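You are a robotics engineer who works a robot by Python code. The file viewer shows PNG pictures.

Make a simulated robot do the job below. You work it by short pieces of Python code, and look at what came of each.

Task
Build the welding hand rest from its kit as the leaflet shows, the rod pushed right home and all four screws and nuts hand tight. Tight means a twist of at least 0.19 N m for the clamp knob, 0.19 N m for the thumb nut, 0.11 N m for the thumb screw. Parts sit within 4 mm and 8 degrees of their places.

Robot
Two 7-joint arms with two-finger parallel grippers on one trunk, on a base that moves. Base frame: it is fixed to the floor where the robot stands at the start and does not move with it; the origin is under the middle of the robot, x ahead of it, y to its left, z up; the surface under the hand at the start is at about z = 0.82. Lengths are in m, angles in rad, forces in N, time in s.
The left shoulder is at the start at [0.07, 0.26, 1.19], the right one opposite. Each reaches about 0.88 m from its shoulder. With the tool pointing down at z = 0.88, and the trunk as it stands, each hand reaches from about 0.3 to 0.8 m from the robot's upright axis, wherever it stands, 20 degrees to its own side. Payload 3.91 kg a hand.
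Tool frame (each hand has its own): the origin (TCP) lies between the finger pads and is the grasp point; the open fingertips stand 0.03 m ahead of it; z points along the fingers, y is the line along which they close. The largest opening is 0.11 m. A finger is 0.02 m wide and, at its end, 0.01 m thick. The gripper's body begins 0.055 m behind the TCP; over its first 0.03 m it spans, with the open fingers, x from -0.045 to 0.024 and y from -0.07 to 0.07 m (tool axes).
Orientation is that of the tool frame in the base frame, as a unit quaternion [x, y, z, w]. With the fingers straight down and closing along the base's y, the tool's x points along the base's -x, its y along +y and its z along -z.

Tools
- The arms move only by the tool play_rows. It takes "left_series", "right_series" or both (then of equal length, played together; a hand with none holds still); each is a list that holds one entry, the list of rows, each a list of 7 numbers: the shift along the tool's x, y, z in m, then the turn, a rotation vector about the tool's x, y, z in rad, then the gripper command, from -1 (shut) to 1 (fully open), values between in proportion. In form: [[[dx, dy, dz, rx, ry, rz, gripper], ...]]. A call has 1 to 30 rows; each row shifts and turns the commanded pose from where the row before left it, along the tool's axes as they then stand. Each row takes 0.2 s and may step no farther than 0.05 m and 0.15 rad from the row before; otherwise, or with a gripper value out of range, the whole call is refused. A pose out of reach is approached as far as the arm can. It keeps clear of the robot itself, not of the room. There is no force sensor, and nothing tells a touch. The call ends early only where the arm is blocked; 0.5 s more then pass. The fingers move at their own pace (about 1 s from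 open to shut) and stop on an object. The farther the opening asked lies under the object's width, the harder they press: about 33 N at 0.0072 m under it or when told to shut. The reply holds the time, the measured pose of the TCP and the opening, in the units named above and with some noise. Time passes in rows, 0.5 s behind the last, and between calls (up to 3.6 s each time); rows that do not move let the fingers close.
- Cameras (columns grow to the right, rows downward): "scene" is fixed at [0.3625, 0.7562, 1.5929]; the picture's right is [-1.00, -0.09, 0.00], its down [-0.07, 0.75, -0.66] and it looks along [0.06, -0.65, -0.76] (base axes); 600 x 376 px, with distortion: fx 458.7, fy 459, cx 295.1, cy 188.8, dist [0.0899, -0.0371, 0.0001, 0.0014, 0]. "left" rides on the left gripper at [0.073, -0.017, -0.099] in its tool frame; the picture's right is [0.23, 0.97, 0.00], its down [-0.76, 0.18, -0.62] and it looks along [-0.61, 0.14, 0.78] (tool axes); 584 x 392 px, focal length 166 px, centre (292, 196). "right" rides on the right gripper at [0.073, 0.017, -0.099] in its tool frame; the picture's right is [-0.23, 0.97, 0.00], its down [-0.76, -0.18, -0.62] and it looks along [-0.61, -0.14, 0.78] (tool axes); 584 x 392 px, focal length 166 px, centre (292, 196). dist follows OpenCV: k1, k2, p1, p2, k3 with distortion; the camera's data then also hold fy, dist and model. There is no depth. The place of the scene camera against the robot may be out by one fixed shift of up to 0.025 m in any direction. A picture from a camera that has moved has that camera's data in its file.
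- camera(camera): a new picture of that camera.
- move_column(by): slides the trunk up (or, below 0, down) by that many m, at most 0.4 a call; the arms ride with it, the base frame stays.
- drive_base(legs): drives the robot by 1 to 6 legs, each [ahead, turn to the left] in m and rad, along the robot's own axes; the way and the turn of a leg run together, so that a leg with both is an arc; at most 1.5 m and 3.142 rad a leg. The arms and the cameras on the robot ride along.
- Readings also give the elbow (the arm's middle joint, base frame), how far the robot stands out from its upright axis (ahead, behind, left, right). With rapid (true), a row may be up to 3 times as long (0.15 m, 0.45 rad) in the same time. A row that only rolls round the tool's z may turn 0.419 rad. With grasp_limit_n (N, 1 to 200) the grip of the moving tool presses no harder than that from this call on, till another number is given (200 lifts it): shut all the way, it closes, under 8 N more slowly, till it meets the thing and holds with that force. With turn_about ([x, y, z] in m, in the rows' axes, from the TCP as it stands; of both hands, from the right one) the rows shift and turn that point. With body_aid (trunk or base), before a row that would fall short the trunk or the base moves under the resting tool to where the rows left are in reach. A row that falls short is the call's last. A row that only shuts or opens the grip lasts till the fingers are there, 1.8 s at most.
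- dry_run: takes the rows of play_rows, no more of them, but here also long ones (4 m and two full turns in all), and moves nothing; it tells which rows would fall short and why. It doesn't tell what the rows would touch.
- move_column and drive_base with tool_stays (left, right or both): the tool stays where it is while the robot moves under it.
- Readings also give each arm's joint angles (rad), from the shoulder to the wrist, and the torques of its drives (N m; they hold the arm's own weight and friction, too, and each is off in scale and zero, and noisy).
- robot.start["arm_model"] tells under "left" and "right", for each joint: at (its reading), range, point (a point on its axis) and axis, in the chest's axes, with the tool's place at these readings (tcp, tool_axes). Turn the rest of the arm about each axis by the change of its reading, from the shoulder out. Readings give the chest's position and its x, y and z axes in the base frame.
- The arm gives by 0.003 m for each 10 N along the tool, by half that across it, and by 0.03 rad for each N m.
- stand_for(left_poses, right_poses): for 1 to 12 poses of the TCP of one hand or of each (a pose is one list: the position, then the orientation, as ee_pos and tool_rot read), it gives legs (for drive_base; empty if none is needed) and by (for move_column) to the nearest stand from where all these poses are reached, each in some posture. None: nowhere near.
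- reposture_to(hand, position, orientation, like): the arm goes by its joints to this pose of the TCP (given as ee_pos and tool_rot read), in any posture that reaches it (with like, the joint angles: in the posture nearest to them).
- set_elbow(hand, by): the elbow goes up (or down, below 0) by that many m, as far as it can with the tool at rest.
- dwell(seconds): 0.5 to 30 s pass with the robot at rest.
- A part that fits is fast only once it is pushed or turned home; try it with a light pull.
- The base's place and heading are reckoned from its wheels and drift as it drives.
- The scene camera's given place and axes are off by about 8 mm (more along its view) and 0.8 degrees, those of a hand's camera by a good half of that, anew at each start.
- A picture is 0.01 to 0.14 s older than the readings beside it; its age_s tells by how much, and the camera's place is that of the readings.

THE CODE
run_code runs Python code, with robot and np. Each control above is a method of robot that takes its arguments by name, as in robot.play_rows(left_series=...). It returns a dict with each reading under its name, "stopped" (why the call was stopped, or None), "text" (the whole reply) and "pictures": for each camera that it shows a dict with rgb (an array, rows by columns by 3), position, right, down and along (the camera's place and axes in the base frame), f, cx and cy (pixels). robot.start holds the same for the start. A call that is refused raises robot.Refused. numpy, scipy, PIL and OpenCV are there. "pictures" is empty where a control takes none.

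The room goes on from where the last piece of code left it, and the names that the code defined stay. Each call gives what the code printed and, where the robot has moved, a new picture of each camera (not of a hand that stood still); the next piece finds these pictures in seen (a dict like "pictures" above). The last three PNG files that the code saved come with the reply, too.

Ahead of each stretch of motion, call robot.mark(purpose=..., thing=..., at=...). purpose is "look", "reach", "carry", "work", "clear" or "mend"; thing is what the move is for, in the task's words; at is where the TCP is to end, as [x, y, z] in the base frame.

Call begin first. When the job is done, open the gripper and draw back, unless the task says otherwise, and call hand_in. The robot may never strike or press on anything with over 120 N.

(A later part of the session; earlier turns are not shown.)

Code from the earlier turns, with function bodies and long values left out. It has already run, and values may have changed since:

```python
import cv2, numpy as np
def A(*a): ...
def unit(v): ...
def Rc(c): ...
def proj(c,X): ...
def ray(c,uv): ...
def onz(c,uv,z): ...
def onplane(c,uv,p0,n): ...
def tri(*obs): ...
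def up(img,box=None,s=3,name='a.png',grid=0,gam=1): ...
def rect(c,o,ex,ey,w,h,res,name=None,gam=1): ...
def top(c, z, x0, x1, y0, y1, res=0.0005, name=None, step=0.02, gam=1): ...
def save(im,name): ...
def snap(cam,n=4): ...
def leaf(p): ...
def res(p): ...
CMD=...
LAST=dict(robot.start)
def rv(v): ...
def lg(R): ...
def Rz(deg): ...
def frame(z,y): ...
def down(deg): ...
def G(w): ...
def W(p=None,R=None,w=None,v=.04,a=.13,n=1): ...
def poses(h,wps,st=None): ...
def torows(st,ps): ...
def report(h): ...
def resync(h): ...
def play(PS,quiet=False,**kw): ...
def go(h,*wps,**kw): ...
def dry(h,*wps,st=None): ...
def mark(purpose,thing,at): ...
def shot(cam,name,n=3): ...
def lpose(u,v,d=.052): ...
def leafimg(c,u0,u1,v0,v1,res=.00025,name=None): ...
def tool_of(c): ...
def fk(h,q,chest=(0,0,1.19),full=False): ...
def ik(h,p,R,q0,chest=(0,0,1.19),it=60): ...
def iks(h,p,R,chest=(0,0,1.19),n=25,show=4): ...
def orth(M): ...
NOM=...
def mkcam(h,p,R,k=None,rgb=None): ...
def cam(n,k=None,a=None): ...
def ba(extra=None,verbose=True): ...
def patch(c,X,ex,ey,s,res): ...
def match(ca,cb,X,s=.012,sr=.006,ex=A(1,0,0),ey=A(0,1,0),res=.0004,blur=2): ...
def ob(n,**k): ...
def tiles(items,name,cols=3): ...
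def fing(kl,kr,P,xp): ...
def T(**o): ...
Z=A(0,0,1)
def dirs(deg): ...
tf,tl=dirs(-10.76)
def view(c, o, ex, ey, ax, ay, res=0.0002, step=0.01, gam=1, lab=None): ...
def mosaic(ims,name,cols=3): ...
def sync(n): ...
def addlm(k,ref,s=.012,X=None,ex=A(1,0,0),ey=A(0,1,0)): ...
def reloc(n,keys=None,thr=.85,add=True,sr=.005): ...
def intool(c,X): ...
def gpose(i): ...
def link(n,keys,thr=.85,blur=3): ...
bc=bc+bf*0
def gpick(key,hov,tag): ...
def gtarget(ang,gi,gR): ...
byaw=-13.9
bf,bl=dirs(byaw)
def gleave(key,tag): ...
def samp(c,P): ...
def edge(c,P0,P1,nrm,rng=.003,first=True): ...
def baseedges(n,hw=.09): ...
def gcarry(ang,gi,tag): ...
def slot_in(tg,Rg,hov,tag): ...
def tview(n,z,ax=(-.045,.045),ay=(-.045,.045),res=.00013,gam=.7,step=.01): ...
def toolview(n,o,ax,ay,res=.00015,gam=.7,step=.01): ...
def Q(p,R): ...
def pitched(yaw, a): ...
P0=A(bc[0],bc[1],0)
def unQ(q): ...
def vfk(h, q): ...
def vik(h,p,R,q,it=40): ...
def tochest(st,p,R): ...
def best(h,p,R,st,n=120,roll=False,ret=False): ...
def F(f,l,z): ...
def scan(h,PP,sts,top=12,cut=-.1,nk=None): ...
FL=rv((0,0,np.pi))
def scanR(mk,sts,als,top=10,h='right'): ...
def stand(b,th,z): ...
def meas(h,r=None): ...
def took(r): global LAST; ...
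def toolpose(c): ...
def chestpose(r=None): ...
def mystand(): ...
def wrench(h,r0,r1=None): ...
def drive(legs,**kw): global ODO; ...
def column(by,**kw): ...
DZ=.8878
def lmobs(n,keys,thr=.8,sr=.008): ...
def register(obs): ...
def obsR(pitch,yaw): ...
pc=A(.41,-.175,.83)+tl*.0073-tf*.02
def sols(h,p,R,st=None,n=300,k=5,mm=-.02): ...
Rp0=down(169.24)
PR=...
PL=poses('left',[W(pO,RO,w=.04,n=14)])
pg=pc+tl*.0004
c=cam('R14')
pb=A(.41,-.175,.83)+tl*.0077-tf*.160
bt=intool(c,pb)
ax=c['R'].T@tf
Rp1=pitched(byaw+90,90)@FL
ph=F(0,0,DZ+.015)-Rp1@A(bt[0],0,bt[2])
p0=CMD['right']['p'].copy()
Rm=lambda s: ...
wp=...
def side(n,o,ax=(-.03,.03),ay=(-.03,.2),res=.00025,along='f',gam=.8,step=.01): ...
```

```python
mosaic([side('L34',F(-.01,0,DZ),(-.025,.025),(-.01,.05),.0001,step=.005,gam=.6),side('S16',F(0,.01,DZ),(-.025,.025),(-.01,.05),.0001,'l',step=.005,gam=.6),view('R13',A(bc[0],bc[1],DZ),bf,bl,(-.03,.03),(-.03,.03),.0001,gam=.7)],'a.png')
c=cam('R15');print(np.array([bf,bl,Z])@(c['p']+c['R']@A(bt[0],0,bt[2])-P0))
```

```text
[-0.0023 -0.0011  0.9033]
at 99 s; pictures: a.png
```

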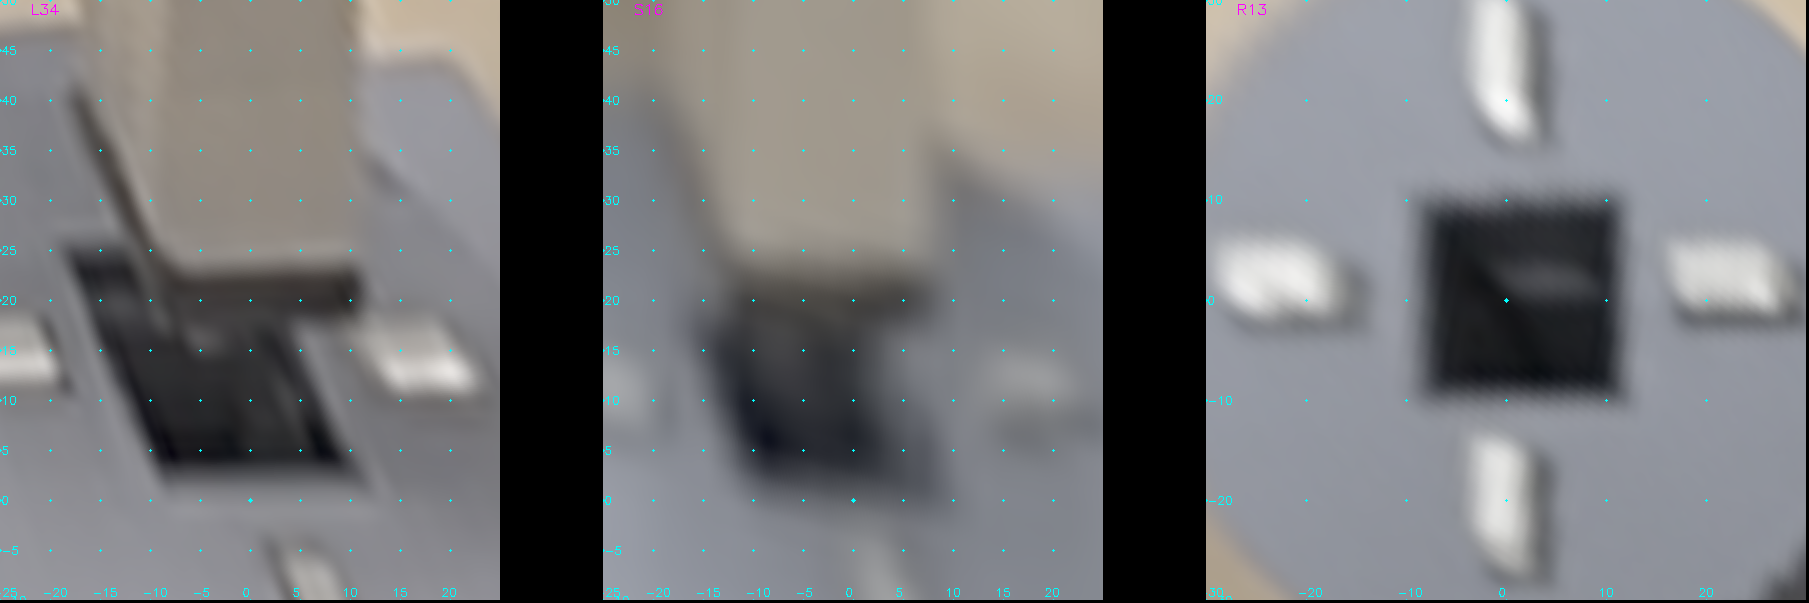

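```python
def nudge(h,d=(0,0,0),rot=(0,0,0),about=None):
    # d in mm and rot in degrees, both in (f,l,z)
    B=np.array([bf,bl,Z]).T;Q_=rv(B@np.radians(rot));p=CMD[h]['p'];a=p if about is None else p+CMD[h]['R']@about
    return a+Q_@(p-a)+B@np.array(d,float)*1e-3,Q_@CMD[h]['R']
btp=A(bt[0],0,bt[2])
p,R=nudge('right',(1.9,-.4,-11),(.45,-.1,0),btp)
go('right',W(p,R,v=.004))
shot('left','L35');shot('scene','S17',6)
mosaic([side('L35',F(-.01,0,DZ),(-.025,.025),(-.01,.05),.0001,step=.005,gam=.6),side('S17',F(0,.01,DZ),(-.025,.025),(-.01,.05),.0001,'l',step=.005,gam=.6),side('L35',F(-.01,0,DZ),res=.0004)],'a.png')
```

```text
right t=100.7 p [ 0.401  -0.0665  1.0325] dp mm [ 0.7 -1.   2. ] dR deg [-0.24  0.24  0.03] gap 0.0195 q [ 1.33  0.37 -1.67  1.35  0.12  0.59 -1.78] tq [26.84, -0.08, 9.99, 0.49, 2.55, 0.28, -0.1] ch 1.1898
at 101 s; pictures: scene, right, a.png
```

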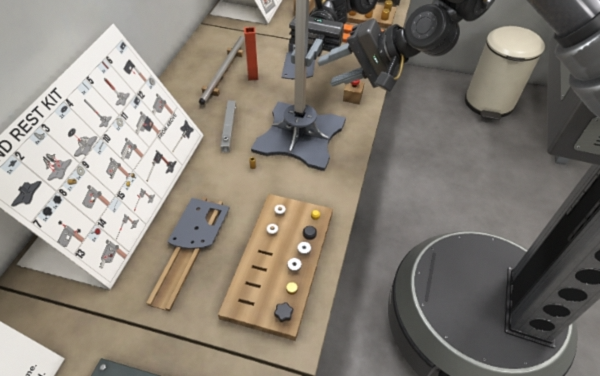

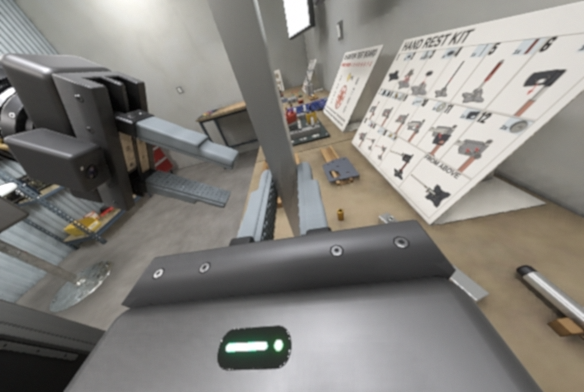

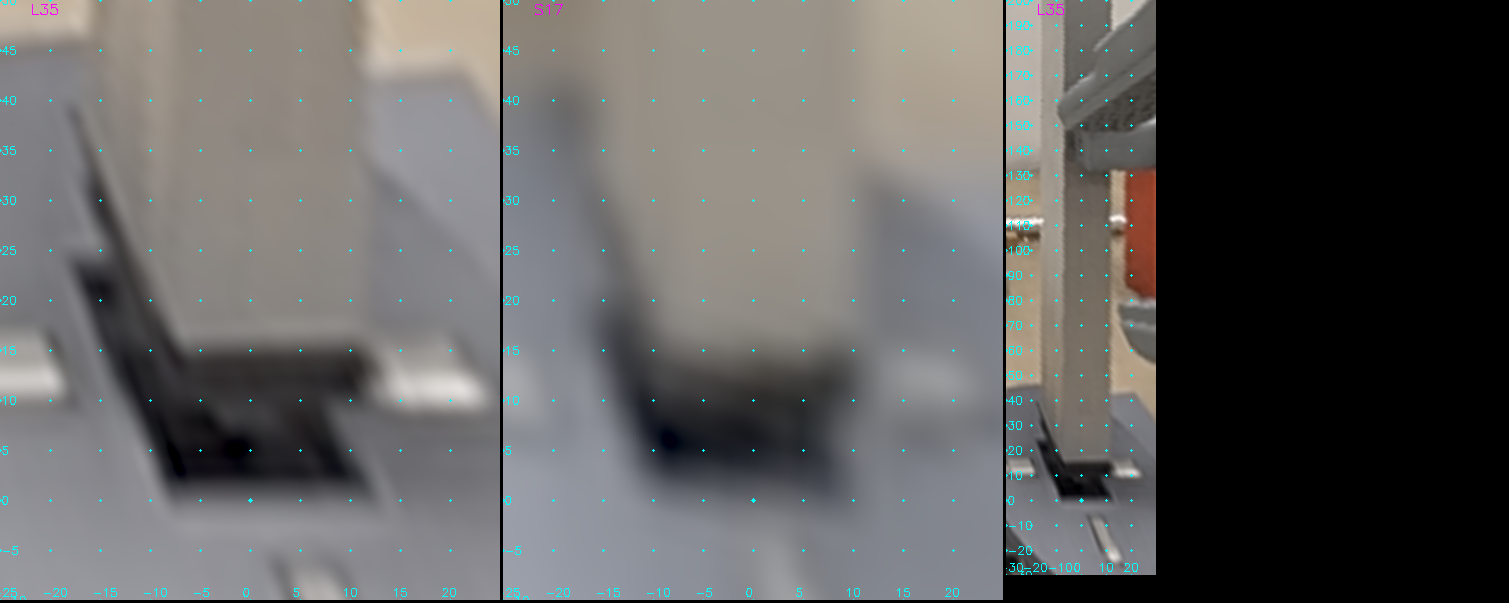

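```python
r0=LAST
p,R=nudge('right',(-.9,1.2,-2));mark('work','post',p-Z*.06)
z0=meas('right')[0][2]-CMD['right']['p'][2]
go('right',W(p,R,n=2),W(p-Z*.010,v=.0025));F_=wrench('right',r0)
e=meas('right')[0][2]-CMD['right']['p'][2]-z0
shot('left','L36');shot('scene','S18',4)
mosaic([side('L36',F(-.01,0,DZ),(-.025,.025),(-.01,.03),.0001,step=.005,gam=.6),side('S18',F(0,.01,DZ),(-.025,.025),(-.01,.03),.0001,'l',step=.005,gam=.6)],'a.png')
```

```text
right t=102.4 p [ 0.3985 -0.0642  1.0192] dp mm [-1.3 -0.1  0.7] dR deg [-0.18  0.18 -0.14] gap 0.0195 q [ 1.31  0.37 -1.68  1.34  0.13  0.59 -1.8 ] tq [26.05, 0.03, 10.09, 0.43, 2.6, 0.24, -0.15] ch 1.1898
applied F(f,l,z) [-0.1 -0.1 -0.7] M [ 0.17 -0.05 -0.06]
at 102 s; pictures: scene, right, a.png
```

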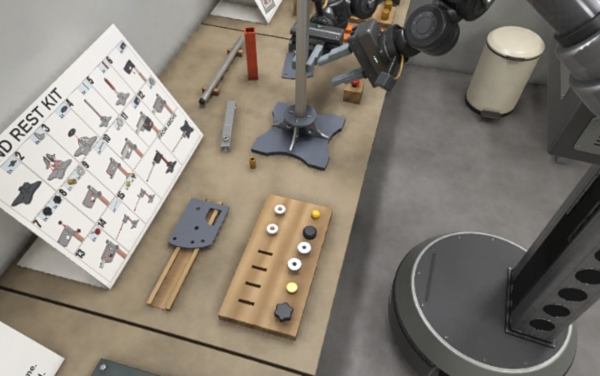

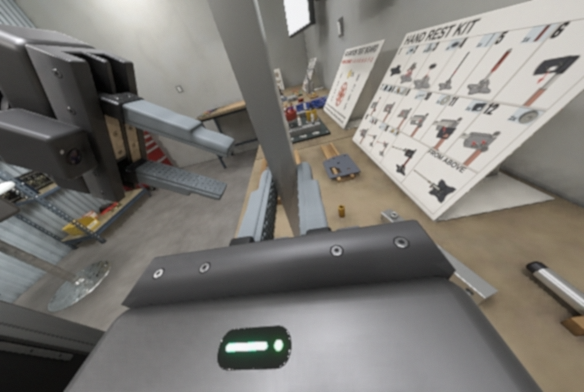

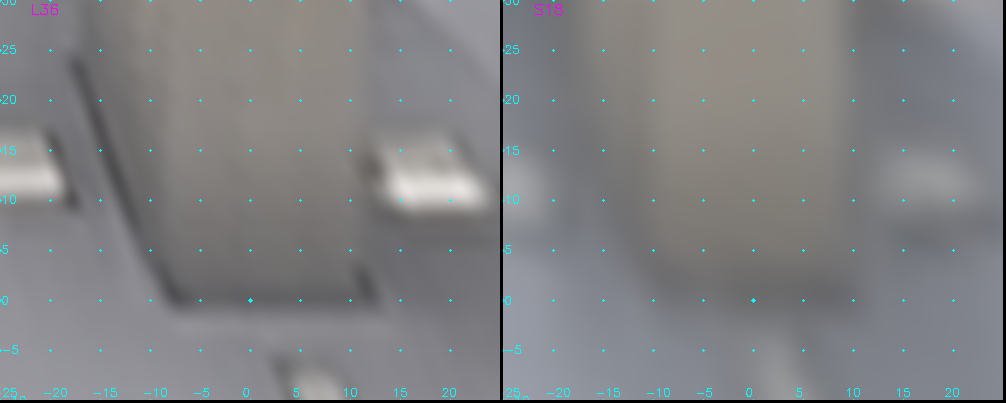

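```python
r0=LAST;z0=meas('right')[0][2]-CMD['right']['p'][2]
p=CMD['right']['p'].copy()
go('right',W(p-Z*.04,v=.008),W(p-Z*.05,v=.004));wrench('right',r0)
for i in range(4):
    e=meas('right')[0][2]-CMD['right']['p'][2]-z0
    if e>.0035:break
    go('right',W(CMD['right']['p']-Z*.004,v=.004));wrench('right',r0)
shot('left','L37');shot('right','R16');shot('scene','S19',4)
c=cam('R16');print('bottom',np.array([bf,bl,Z])@(c['p']+c['R']@btp-P0))
mosaic([side('L37',F(-.01,0,1.129),(-.025,.025),(-.03,.02),.0001,step=.005,gam=.8),side('S19',F(0,.01,1.129),(-.025,.025),(-.03,.02),.0001,'l',step=.005,gam=.8),side('R16',F(0,-.01,1.06),(-.025,.025),(-.03,.02),.0001,'l',step=.005,gam=.8)],'a.png')
```

```text
right t=104.4 p [ 0.3981 -0.0645  0.9704] dp mm [-1.7 -0.4  1.9] dR deg [-0.14  0.11  0.03] gap 0.0195 q [ 1.23  0.33 -1.7   1.24  0.16  0.65 -1.85] tq [25.83, -0.94, 9.43, 1.01, 2.32, 0.23, -0.09] ch 1.1898
applied F(f,l,z) [-0.5  1.7 -0.6] M [-0.11  0.06 -0.02]
right t=104.9 p [ 0.4    -0.0643  0.9656] dp mm [ 0.2 -0.2  1.1] dR deg [-0.18  0.18 -0.14] gap 0.0195 q [ 1.23  0.33 -1.7   1.24  0.16  0.66 -1.86] tq [25.49, 0.37, 8.88, 0.95, 2.38, 0.3, -0.14] ch 1.1898
applied F(f,l,z) [-1.6 -0.8 -0.9] M [-0.07  0.01 -0.13]
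right t=105.5 p [ 0.3984 -0.0632  0.9638] dp mm [-1.4  0.9  3.3] dR deg [-0.01  0.21  0.03] gap 0.0195 q [ 1.22  0.33 -1.7   1.22  0.17  0.67 -1.86] tq [24.89, 0.63, 8.78, -0.03, 2.16, 0.15, -0.11] ch 1.1898
applied F(f,l,z) [-0.1 -0.7 -2.3] M [0.01 0.04 0.01]
right t=105.9 p [ 0.3984 -0.0632  0.9638] dp mm [-1.4  0.9  7.3] dR deg [-0.02  0.1   0.15] gap 0.0195 q [ 1.22  0.32 -1.7   1.22  0.17  0.67 -1.86] tq [20.88, 0.88, 5.14, -0.9, 0.42, -0.21, -0.31] ch 1.1894
applied F(f,l,z) [ -0.2   0.2 -10.2] M [-0.07 -0.16  0.07]
bottom [-0.0007  0.0015  0.8248]
at 106 s; pictures: scene, right, a.png
```

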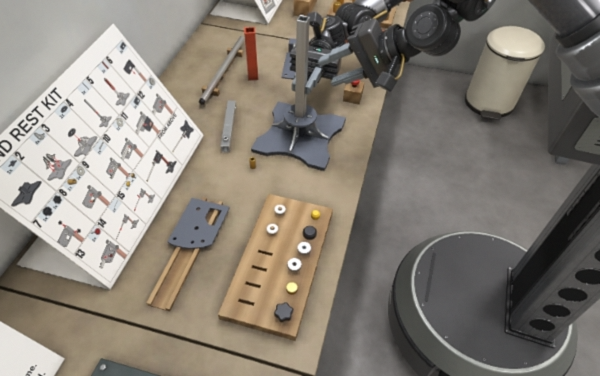

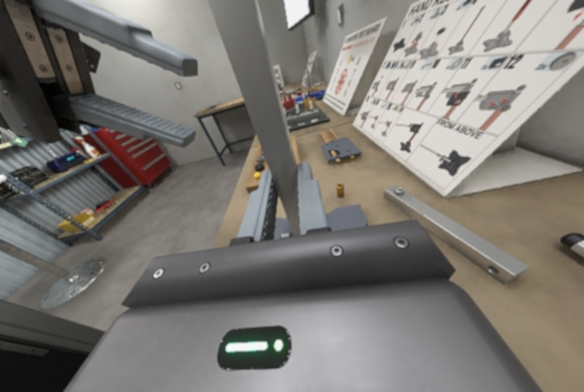

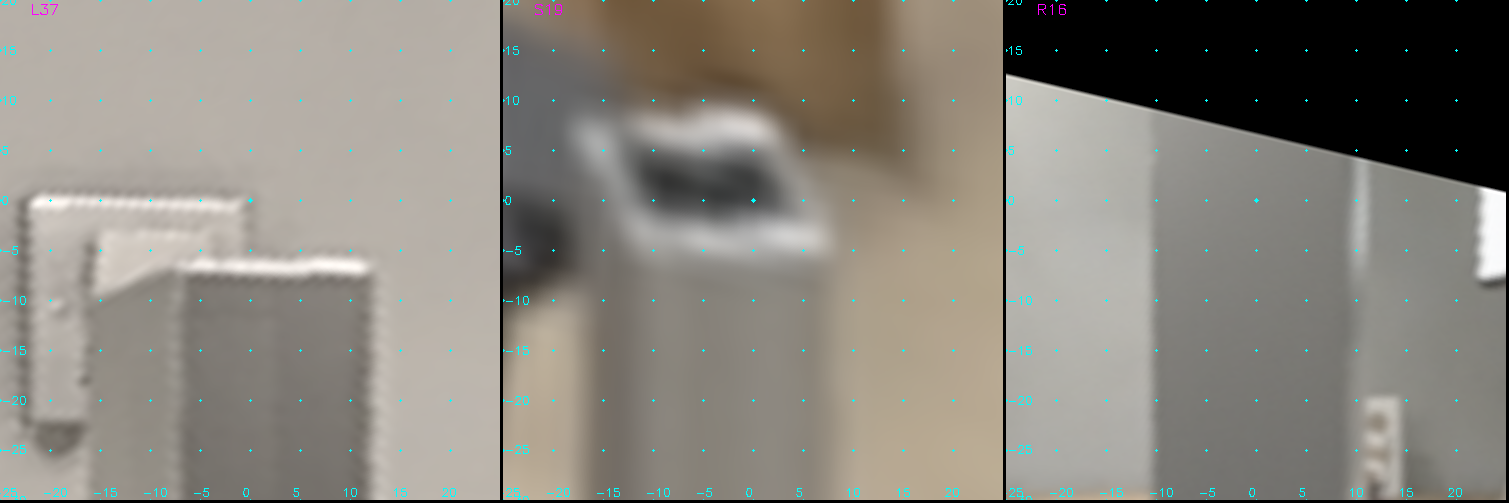

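```python
def axis_pt(R,X,z): return np.array(X)-R[:,2]*z
sc_=A(.5502,-.2547,.925);Rs0=pitched(9.5,70)@FL
pgs=axis_pt(Rs0,sc_,.017)
p=CMD['right']['p']+Z*.005;mark('clear','post',p-bl*.07)
go('right',W(p,w=.044,n=3),quiet=True)
mark('reach','sleeve',pgs)
R0_=CMD['right']['R']
go('right',W(p-bl*.055,v=.02),W(p-bl*.12+bf*.01+Z*.01,R0_@rv(.35*lg(R0_.T@Rs0)),w=.05),W(pgs-Rs0[:,2]*.06,Rs0,a=.12))
shot('right','R17');shot('left','L38');shot('scene','S20',6)
sf,sl=dirs(9.5)
mosaic([view('R17',A(sc_[0],sc_[1],.961),-sl,sf,(-.025,.025),(-.025,.025),.0001,.005),view('S20',A(sc_[0],sc_[1],.961),-sl,sf,(-.025,.025),(-.025,.025),.0001,.005),view('R17',sc_-sf*.013,-sl,Z,(-.025,.025),(-.06,.05),.0002)],'a.png')
mosaic([side('L38',F(-.01,0,DZ),(-.025,.025),(-.01,.25),.0003),side('S20',F(0,.01,DZ),(-.025,.025),(-.01,.25),.0003,'l')],'b.png')
```

```text
right t=110.8 p [ 0.478  -0.2666  0.9532] dp mm [-0.8  0.1  1.9] dR deg [-0.    0.1   0.09] gap 0.0497 q [ 1.32  0.55 -1.68  1.56 -0.03 -0.63 -1.58] tq [22.89, 0.59, 8.61, -0.17, 1.45, -0.14, -0.1] ch 1.1923
at 111 s; pictures: scene, right, a.png, b.png
```

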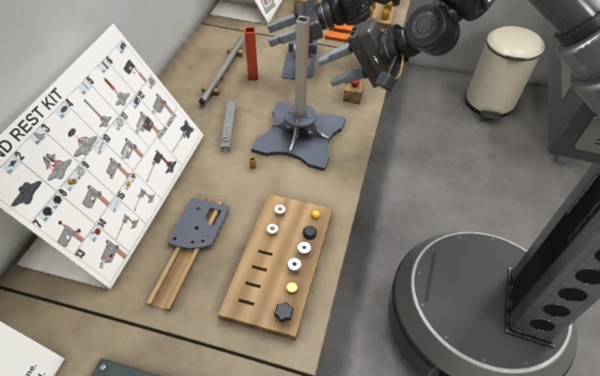

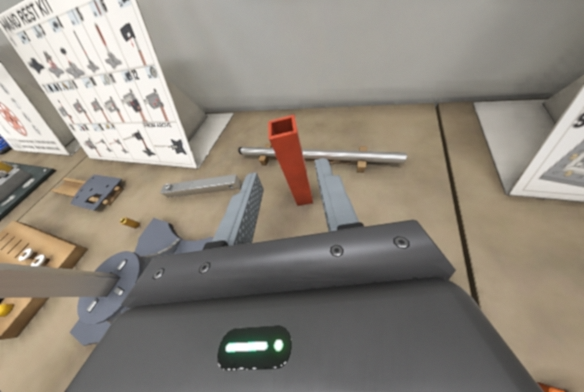

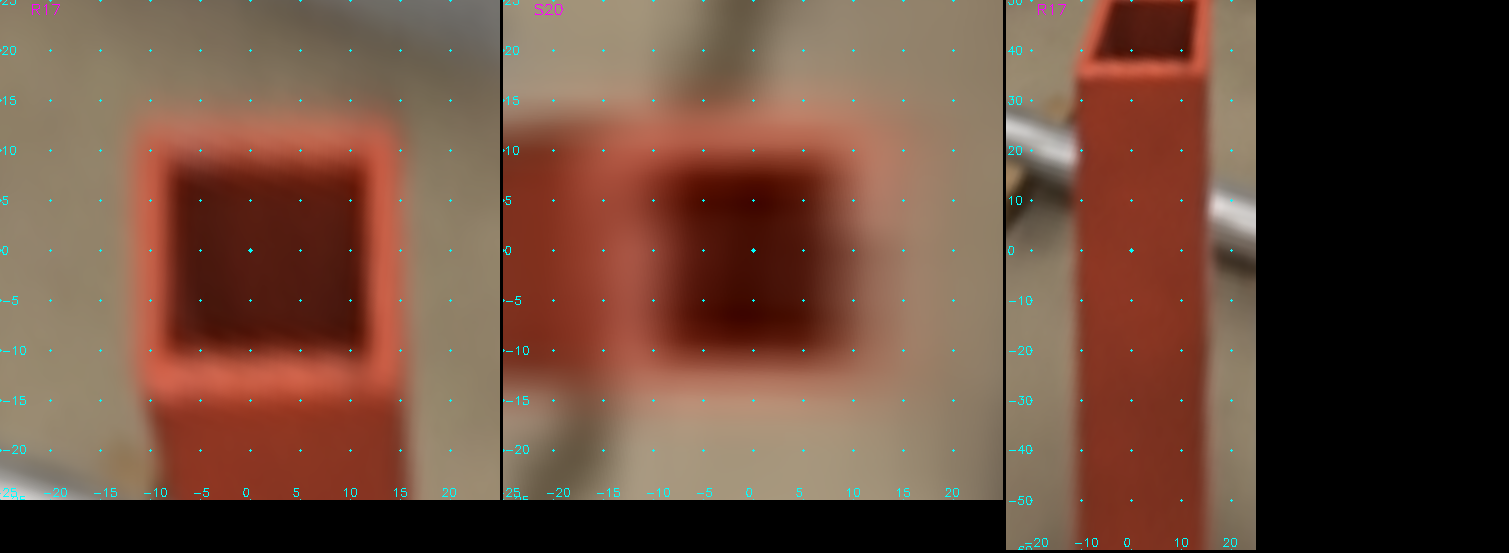

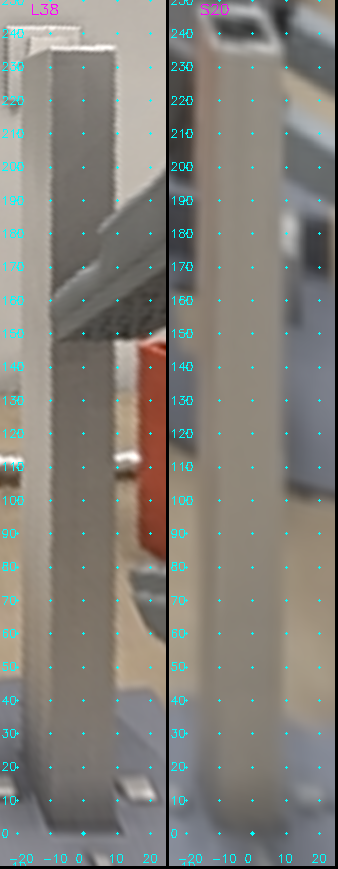

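```python
sync('R17');sc_=sc_-sl*.002-sf*.0005;pgs=axis_pt(Rs0,sc_,.017)
go('right',W(pgs-Rs0[:,2]*.02,Rs0,w=.04,v=.02),W(pgs,v=.01),quiet=True)
go('right',W(w=.012))
shot('right','R18');c=cam('R18')
sb=intool(c,A(sc_[0],sc_[1],.82));sb[1]=0;print(sb)
Rs1=pitched(byaw+90,70)@FL;ZT=1.1225
ph=F(0,0,ZT+.014)-Rs1@sb
p0=CMD['right']['p'].copy()
wp=[W(p0+Z*.02,v=.01),W(p0+Z*.10+A(-.01,.01,0)),W(ph+Z*.02-bl*.06+bf*.03,pitched(byaw+75,70)@FL),W(ph+Z*.015,Rs1,v=.025),W(ph,v=.008)]
r=dry('right',*wp);assert 'every row' in r['text']
mark('carry','sleeve',ph);go('right',*wp)
shot('left','L39');shot('scene','S21',6);shot('right','R19')
def two(nl,ns,z,ay=(-.02,.04),res=.0001,name='a.png',extra=[]):
    mosaic([side(nl,F(-.01,0,z),(-.03,.025),ay,res,step=.005),side(ns,F(0,.01,z),(-.025,.025),ay,res,'l',step=.005)]+extra,name,4)
two('L39','S21',ZT,extra=[side('L39',F(-.013,0,ZT),(-.03,.025),(-.02,.16),.0003),side('R19',F(0,-.013,ZT),(-.03,.03),(-.02,.16),.0003,'l')])
```

```text
sync right [-0.6 -0.2  1.5] [-0.03  0.13  0.03]
right t=113.4 p [ 0.5337 -0.2587  0.93  ] dp mm [-0.6  0.7 -0.8] dR deg [-0.    0.1   0.09] gap 0.0267 q [ 1.29  0.4  -1.68  1.26 -0.02 -0.48 -1.6 ] tq [25.74, 0.39, 7.82, -0.26, 1.61, -0.2, -0.14] ch 1.1923
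[-0.0976  0.      0.0535]
every row is in reach
right t=117.5 p [ 0.4014 -0.0551  1.2443] dp mm [ 0.4  0.8 -2.2] dR deg [-0.44  0.22  0.15] gap 0.0267 q [ 1.79  0.32 -1.43  1.33 -0.57  0.57 -1.62] tq [26.84, 0.77, 9.76, -2.43, 2.24, -0.11, -0.07] ch 1.1922
at 118 s; pictures: scene, right
```

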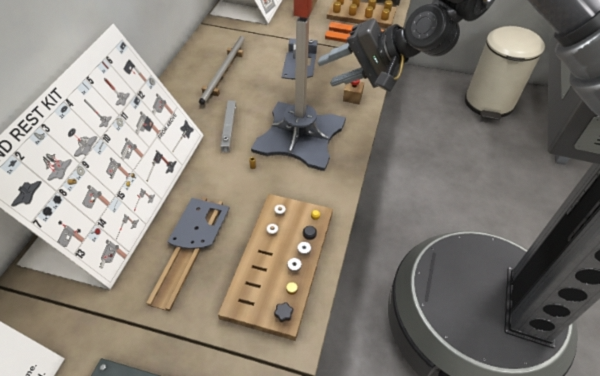

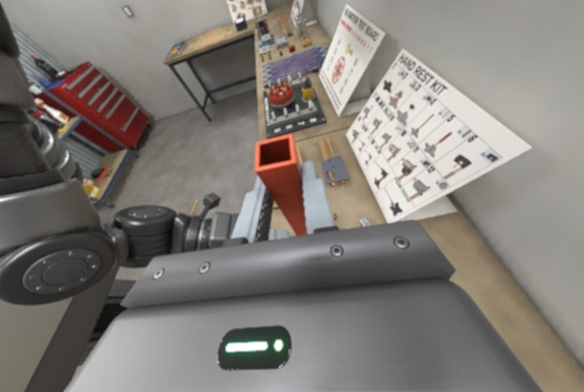

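View /workdir/runs/start0/a.png

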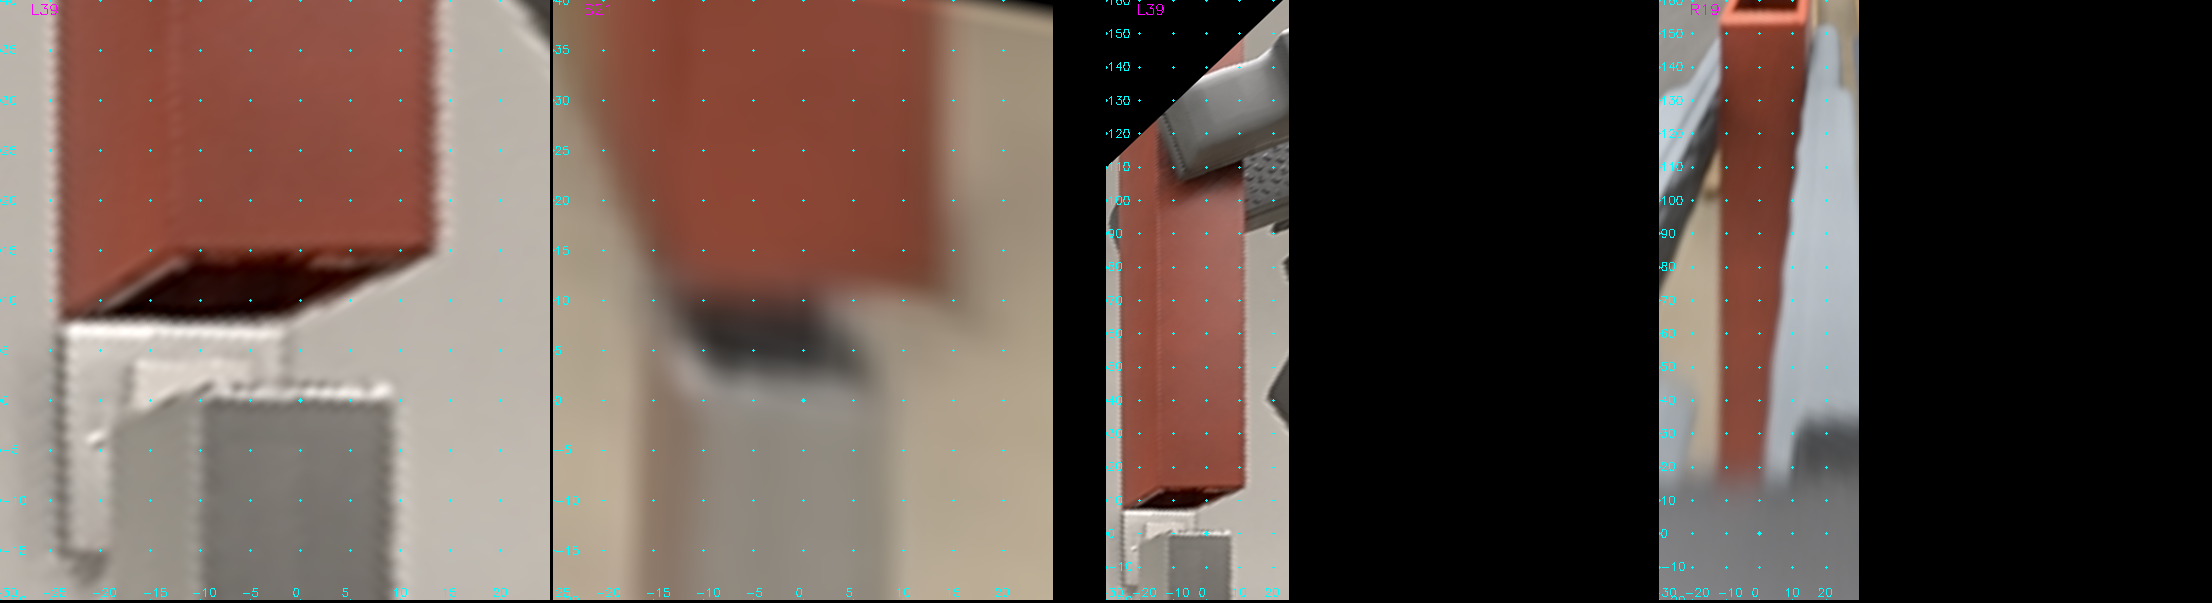

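```python
def silh(n,along,z,a,rng=.004):
    # offset (mm) of a square prism's two outline edges from where they would be if centred on the post axis
    c=cam(n);out=[]
    cs=[(1,1),(-1,-1)] if along=='f' else [(-1,-1),(1,1)]
    for sf_,sl_ in cs:
        X=F(sf_*a,sl_*a,0);v=X-c['position'];v[2]=0;v=unit(v);nr=np.cross(Z,v);s=np.sign(nr@(X-P0))
        e=edge(c,X+Z*z[0],X+Z*z[1],nr*s,rng,first=False);out.append(np.nan if e is None else e*s*1e3)
    v=P0-c['position'];v[2]=0;nr=np.cross(Z,unit(v));return np.array(out),A(nr@bf,nr@bl)
def rel(nl,ns,zA,aA,zB,aB):
    M=[];b=[]
    for n,al in((nl,'f'),(ns,'l')):
        oA,nr=silh(n,al,zA,aA);oB,_=silh(n,al,zB,aB);print(n,np.round(oA,2),np.round(oB,2),np.round(nr,2));M.append(nr);b.append(np.nanmean(oA)-np.nanmean(oB))
    d=np.linalg.solve(M,b);print('offset f,l',np.round(d,2));return d
rel('L39','S21',(ZT+.02,ZT+.035),.0134,(ZT-.025,ZT-.008),.01)
p,R=nudge('right',(-.4,-.7,-10));go('right',W(p,R,v=.004))
shot('left','L40');shot('scene','S22',6)
rel('L40','S22',(ZT+.012,ZT+.03),.0134,(ZT-.025,ZT-.008),.01)
two('L40','S22',ZT,(-.015,.025))
```

```text
L39 [0.93 1.67] [-0.2  0.6] [0.48 0.88]
S21 [ nan -0.2] [-0.4  -0.93] [0.95 0.31]
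offset f,l [0.11 1.19]
right t=118.5 p [ 0.4026 -0.0553  1.2357] dp mm [ 2.1  1.1 -0.8] dR deg [-0.47  0.2   0.02] gap 0.0267 q [ 1.77  0.32 -1.44  1.34 -0.57  0.56 -1.62] tq [26.48, 0.88, 9.95, -2.64, 2.37, -0.08, -0.16] ch 1.1922
L40 [0.4  1.27] [-0.47  0.33] [0.47 0.88]
S22 [-1.6  -0.13] [-0.27 -0.93] [0.95 0.31]
offset f,l [-0.74  1.42]
at 118 s; pictures: scene, right, a.png
```

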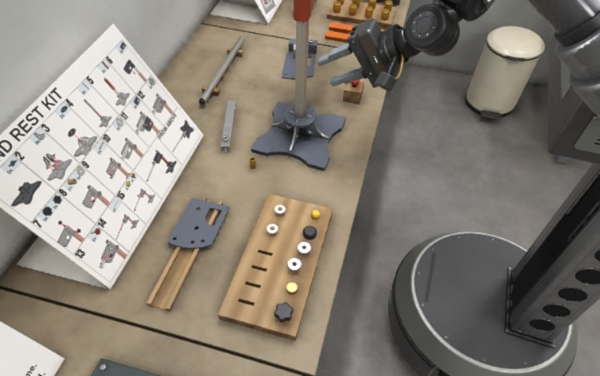

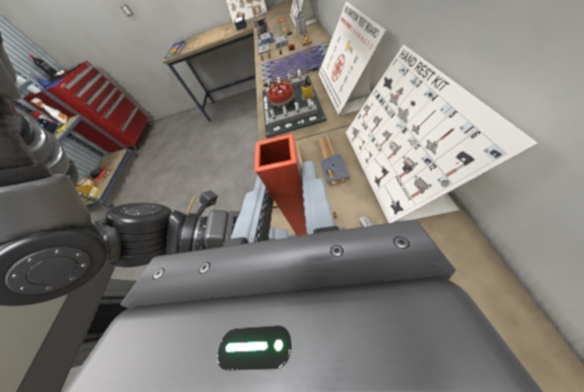

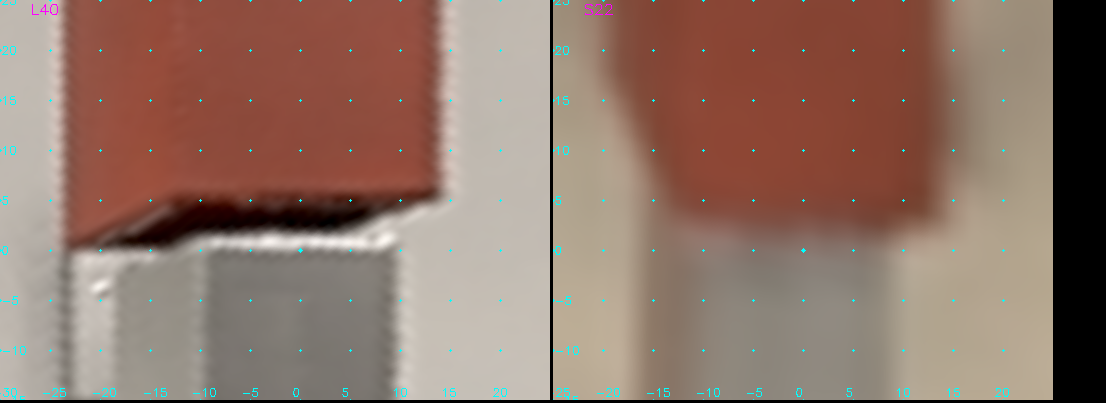

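```python
r0=LAST;z0=meas('right')[0][2]-CMD['right']['p'][2]
p,R=nudge('right',(.1,-1.2,-1));mark('work','sleeve',F(0,0,DZ)-Rs1@sb)
go('right',W(p,R,n=2),W(p-Z*.008,v=.002));F_=wrench('right',r0)
shot('left','L41');shot('scene','S23',4)
rel('L41','S23',(ZT+.004,ZT+.02),.0134,(ZT-.03,ZT-.015),.01)
two('L41','S23',ZT,(-.02,.02))
```

```text
right t=120.1 p [ 0.4005 -0.0576  1.2274] dp mm [ 0.2  0.  -0.1] dR deg [-0.29  0.13  0.09] gap 0.0267 q [ 1.76  0.33 -1.44  1.36 -0.56  0.55 -1.64] tq [27.21, 1.25, 9.59, -2.66, 2.3, -0.03, -0.11] ch 1.1922
applied F(f,l,z) [-0.4 -0.9  0.5] M [-0.13  0.03 -0.05]
L41 [-1.07 -0.  ] [-0.73  0.07] [0.48 0.88]
S23 [-0.07 -0.27] [-0.47 -1.07] [0.95 0.31]
offset f,l [ 0.85 -0.69]
at 120 s; pictures: scene, right, a.png
```

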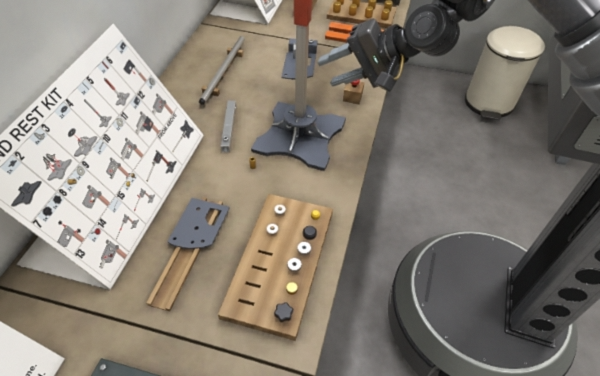

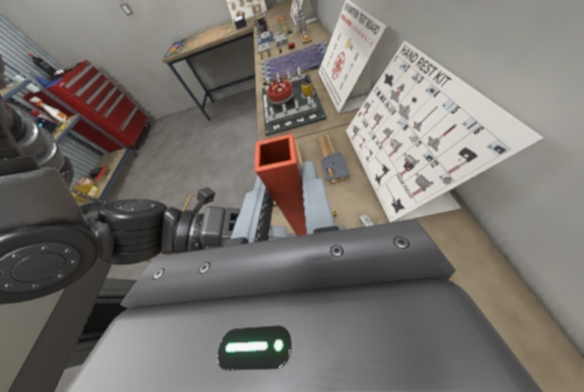

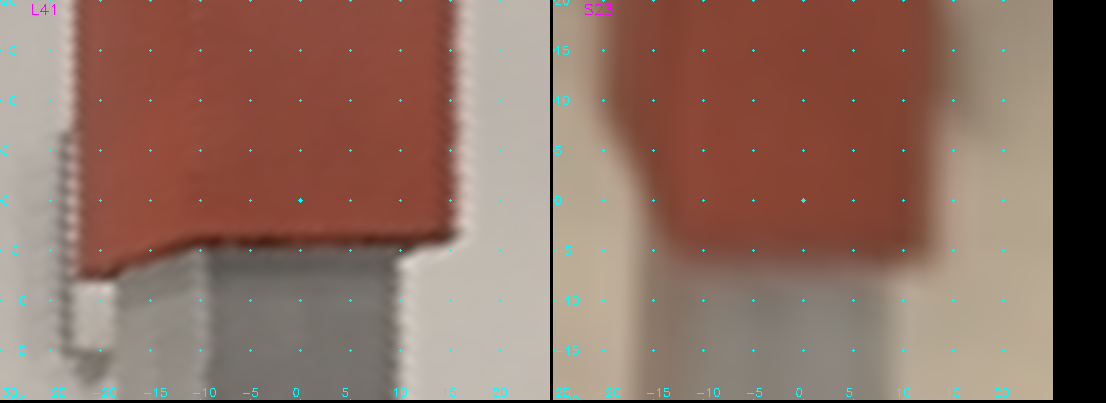

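```python
r0=LAST;p=CMD['right']['p'].copy()
go('right',W(p-Z*.02,v=.007),W(p-Z*.11,v=.018));F_=wrench('right',r0)
e=meas('right')[0][2]-CMD['right']['p'][2]
if e<.004:
    go('right',W(p-Z*.215,v=.018),W(p-Z*.226,v=.006));r1=LAST
    go('right',W(p-Z*.234,v=.003));wrench('right',r1)
shot('left','L42');shot('scene','S24',4);shot('right','R20')
c=cam('R20');print('bottom',np.array([bf,bl,Z])@(c['p']+c['R']@sb-P0))
two('L42','S24',DZ,(-.02,.02))
```

```text
right t=122.3 p [ 0.4012 -0.0584  1.1168] dp mm [ 0.9 -0.8 -0.7] dR deg [-0.36  0.17 -0.09] gap 0.0267 q [ 1.6   0.35 -1.53  1.42 -0.45  0.48 -1.74] tq [27.03, 0.76, 10.29, -1.23, 2.24, 0.06, -0.08] ch 1.1891
applied F(f,l,z) [-2.4  0.5  0.4] M [-0.03 -0.08 -0.3 ]
right t=124.4 p [ 0.4015 -0.0579  1.0003] dp mm [ 1.2 -0.3 -1.2] dR deg [-0.41  0.12 -0.02] gap 0.0267 q [ 1.42  0.34 -1.61  1.36 -0.35  0.46 -1.9 ] tq [26.84, 0.53, 9.86, 0.23, 2.24, 0.28, -0.12] ch 1.1891
right t=125.3 p [ 0.4007 -0.0582  0.9983] dp mm [ 0.4 -0.6  4.8] dR deg [-0.04 -0.19  0.09] gap 0.0267 q [ 1.41  0.33 -1.61  1.35 -0.34  0.46 -1.91] tq [21.0, -0.47, 5.23, -0.86, -0.19, -0.18, -0.23] ch 1.1885
applied F(f,l,z) [  1.    2.2 -11. ] M [-0.04  0.    0.3 ]
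bottom [ 0.0004 -0.0024  0.8878]
at 125 s; pictures: scene, right, a.png
```

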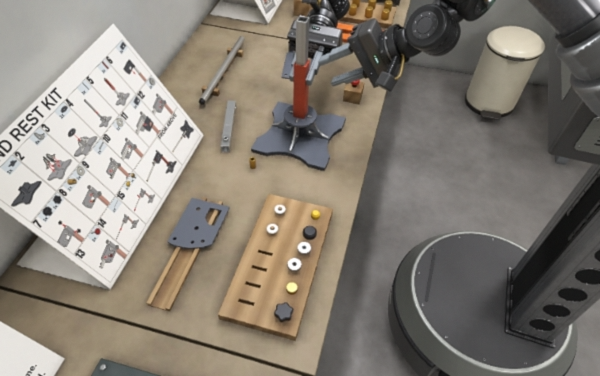

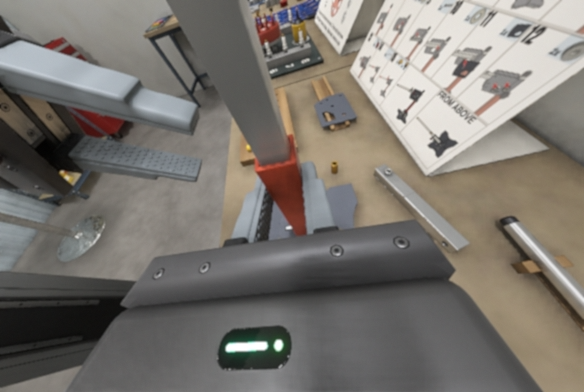

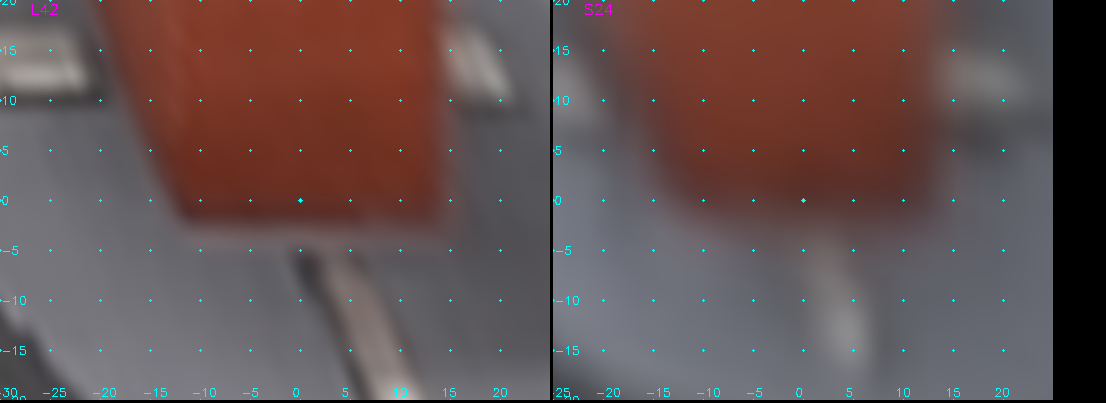

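```python
hf,hl=dirs(-1.3);hc=A(.43,-.388,0)
mosaic([view(n,hc+Z*.826,-hl,hf,(-.14,.025),(-.055,.06),.00022) for n in('R13','L32','R11','S14')],'a.png',2)
mosaic([view(n,hc+Z*.850,-hl,hf,(-.03,.03),(-.055,.06),.00022) for n in('R0','L32','R11','S14')],'b.png',4)
```

```text
at 125 s; pictures: a.png, b.png
```

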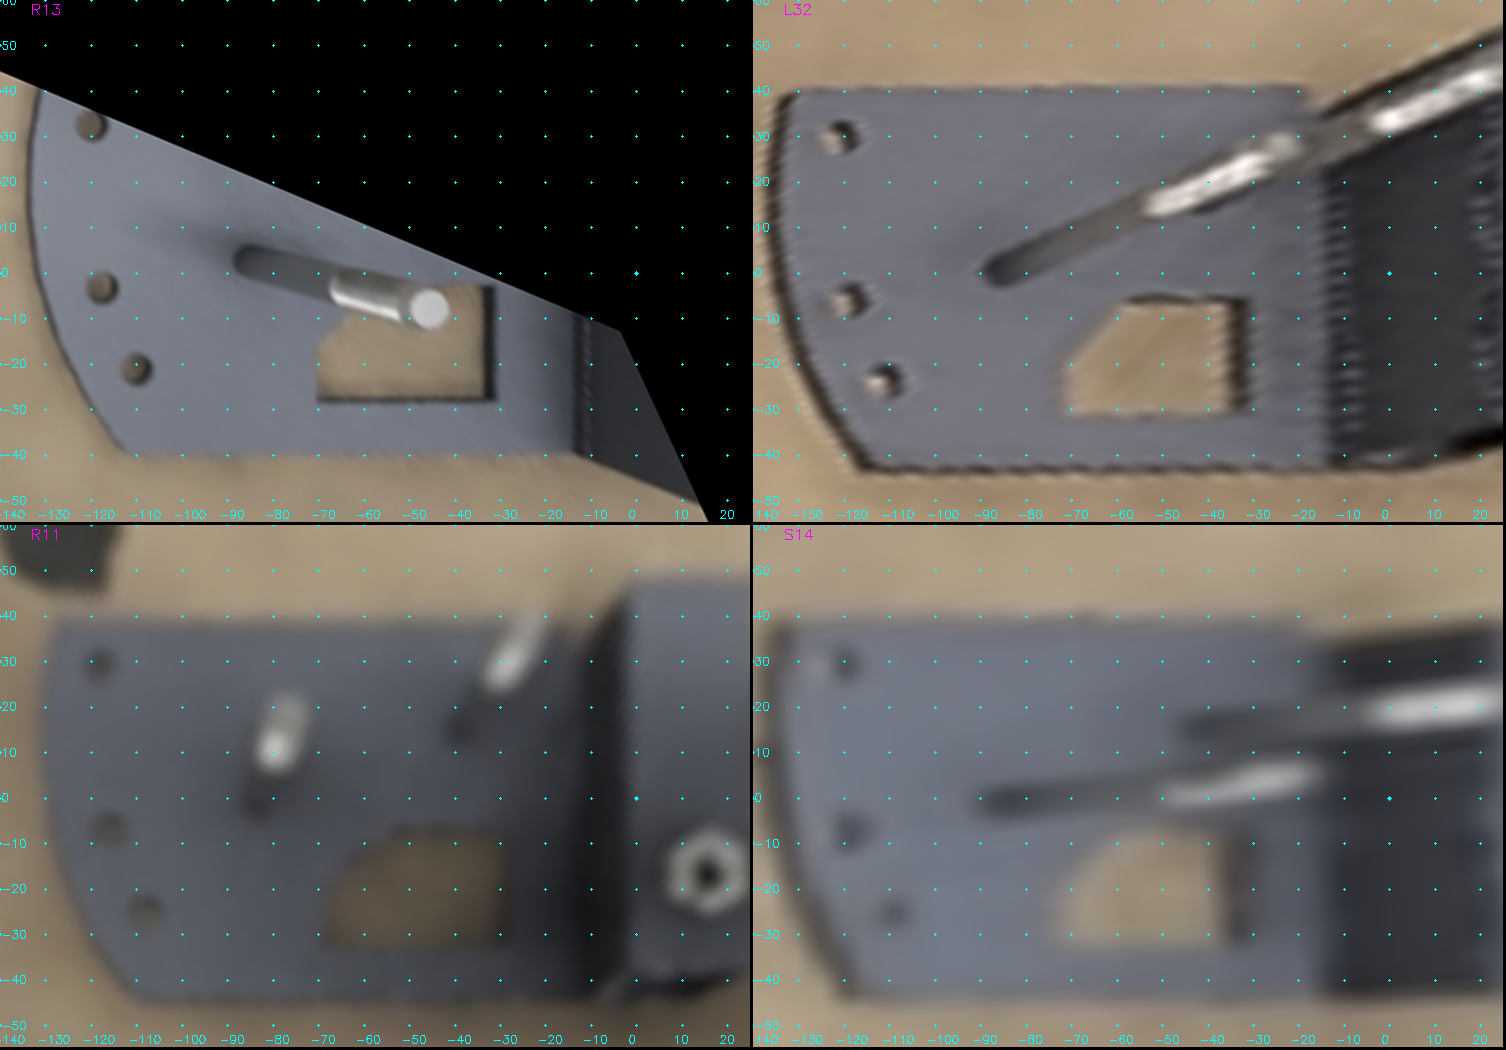

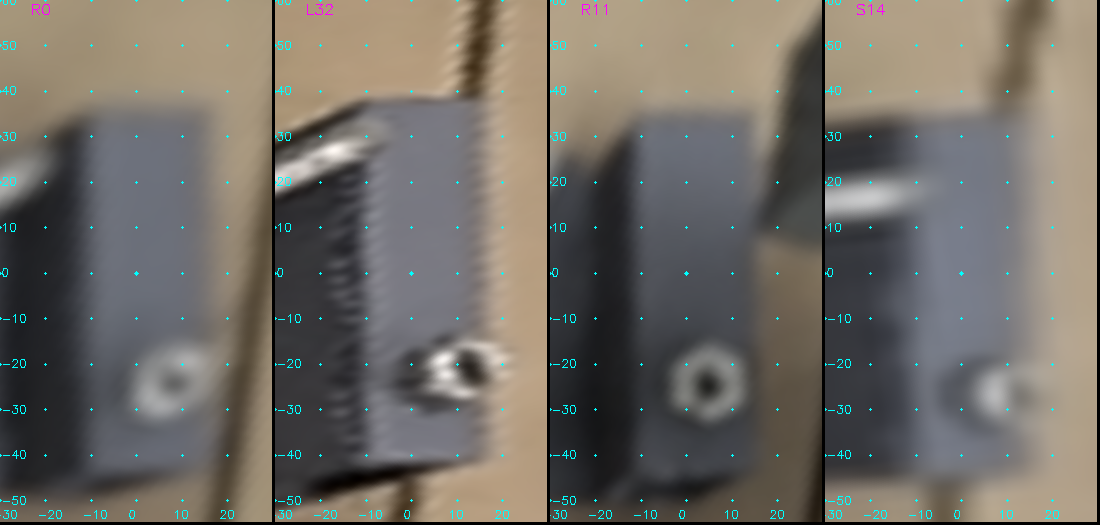

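```python
Rh0=down(178.7);pgh=hc-hl*.002-hf*.012+Z*.861
p=CMD['right']['p']+Z*.004;Rr=CMD['right']['R'];mark('clear','sleeve',p-Rr[:,2]*.06)
go('right',W(p,w=.044,n=3),quiet=True)
capc=A(.3605,.2568,.855);Rc0=down(259.24)
PR=poses('right',[W(p-Rr[:,2]*.055,v=.02),W(pgh+Z*.11+A(0,.03,0),Rh0,a=.12),W(pgh+Z*.045,w=.042,v=.025)])
pl=CMD['left']['p']
PL=poses('left',[W(pl-bf*.01+bl*.05,v=.02),W(capc+Z*.11-bl*.03,Rc0,w=.044,a=.1),W(capc+Z*.055,v=.025)])
n=max(len(PL),len(PR));t=robot.dry_run(left_series=[torows(CMD['left'],PL+[PL[-1]]*(n-len(PL)))],right_series=[torows(CMD['right'],PR+[PR[-1]]*(n-len(PR)))])['text'];print(t);assert 'every row' in t
mark('reach','head plate',pgh);play({'left':PL,'right':PR})
shot('right','R21');shot('left','L43');shot('scene','S25',6)
mosaic([view('R21',hc+Z*.851,-hl,hf,(-.06,.03),(-.055,.06),.00016),view('R21',hc+Z*.826,-hl,hf,(-.14,.0),(-.055,.06),.00016)],'a.png')
mosaic([view(n,capc,-tl,tf,(-.06,.06),(-.025,.025),.00015) for n in('L43','L2')],'b.png',1)
```

```text
every row is in reach
left t=131.0 p [0.3633 0.2567 0.906 ] dp mm [ 2.8 -0.1 -4. ] dR deg [-0.22  0.26 -0.16] gap 0.044 q [ 1.91  0.8  -2.2   1.85 -1.13  0.13  1.05] tq [18.22, -3.71, 5.27, -3.0, 0.35, -0.17, -0.14] ch 1.1907
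right t=131.0 p [ 0.4175 -0.3891  0.9062] dp mm [-0.5  0.6  0.2] dR deg [-0.46  0.23  0.02] gap 0.042 q [ 1.65  0.03 -2.45  0.48 -1.15  0.79 -1.19] tq [28.04, 0.0, 1.34, -5.97, -0.42, -0.18, -0.15] ch 1.1907
at 131 s; pictures: scene, right, left, a.png, b.png
```

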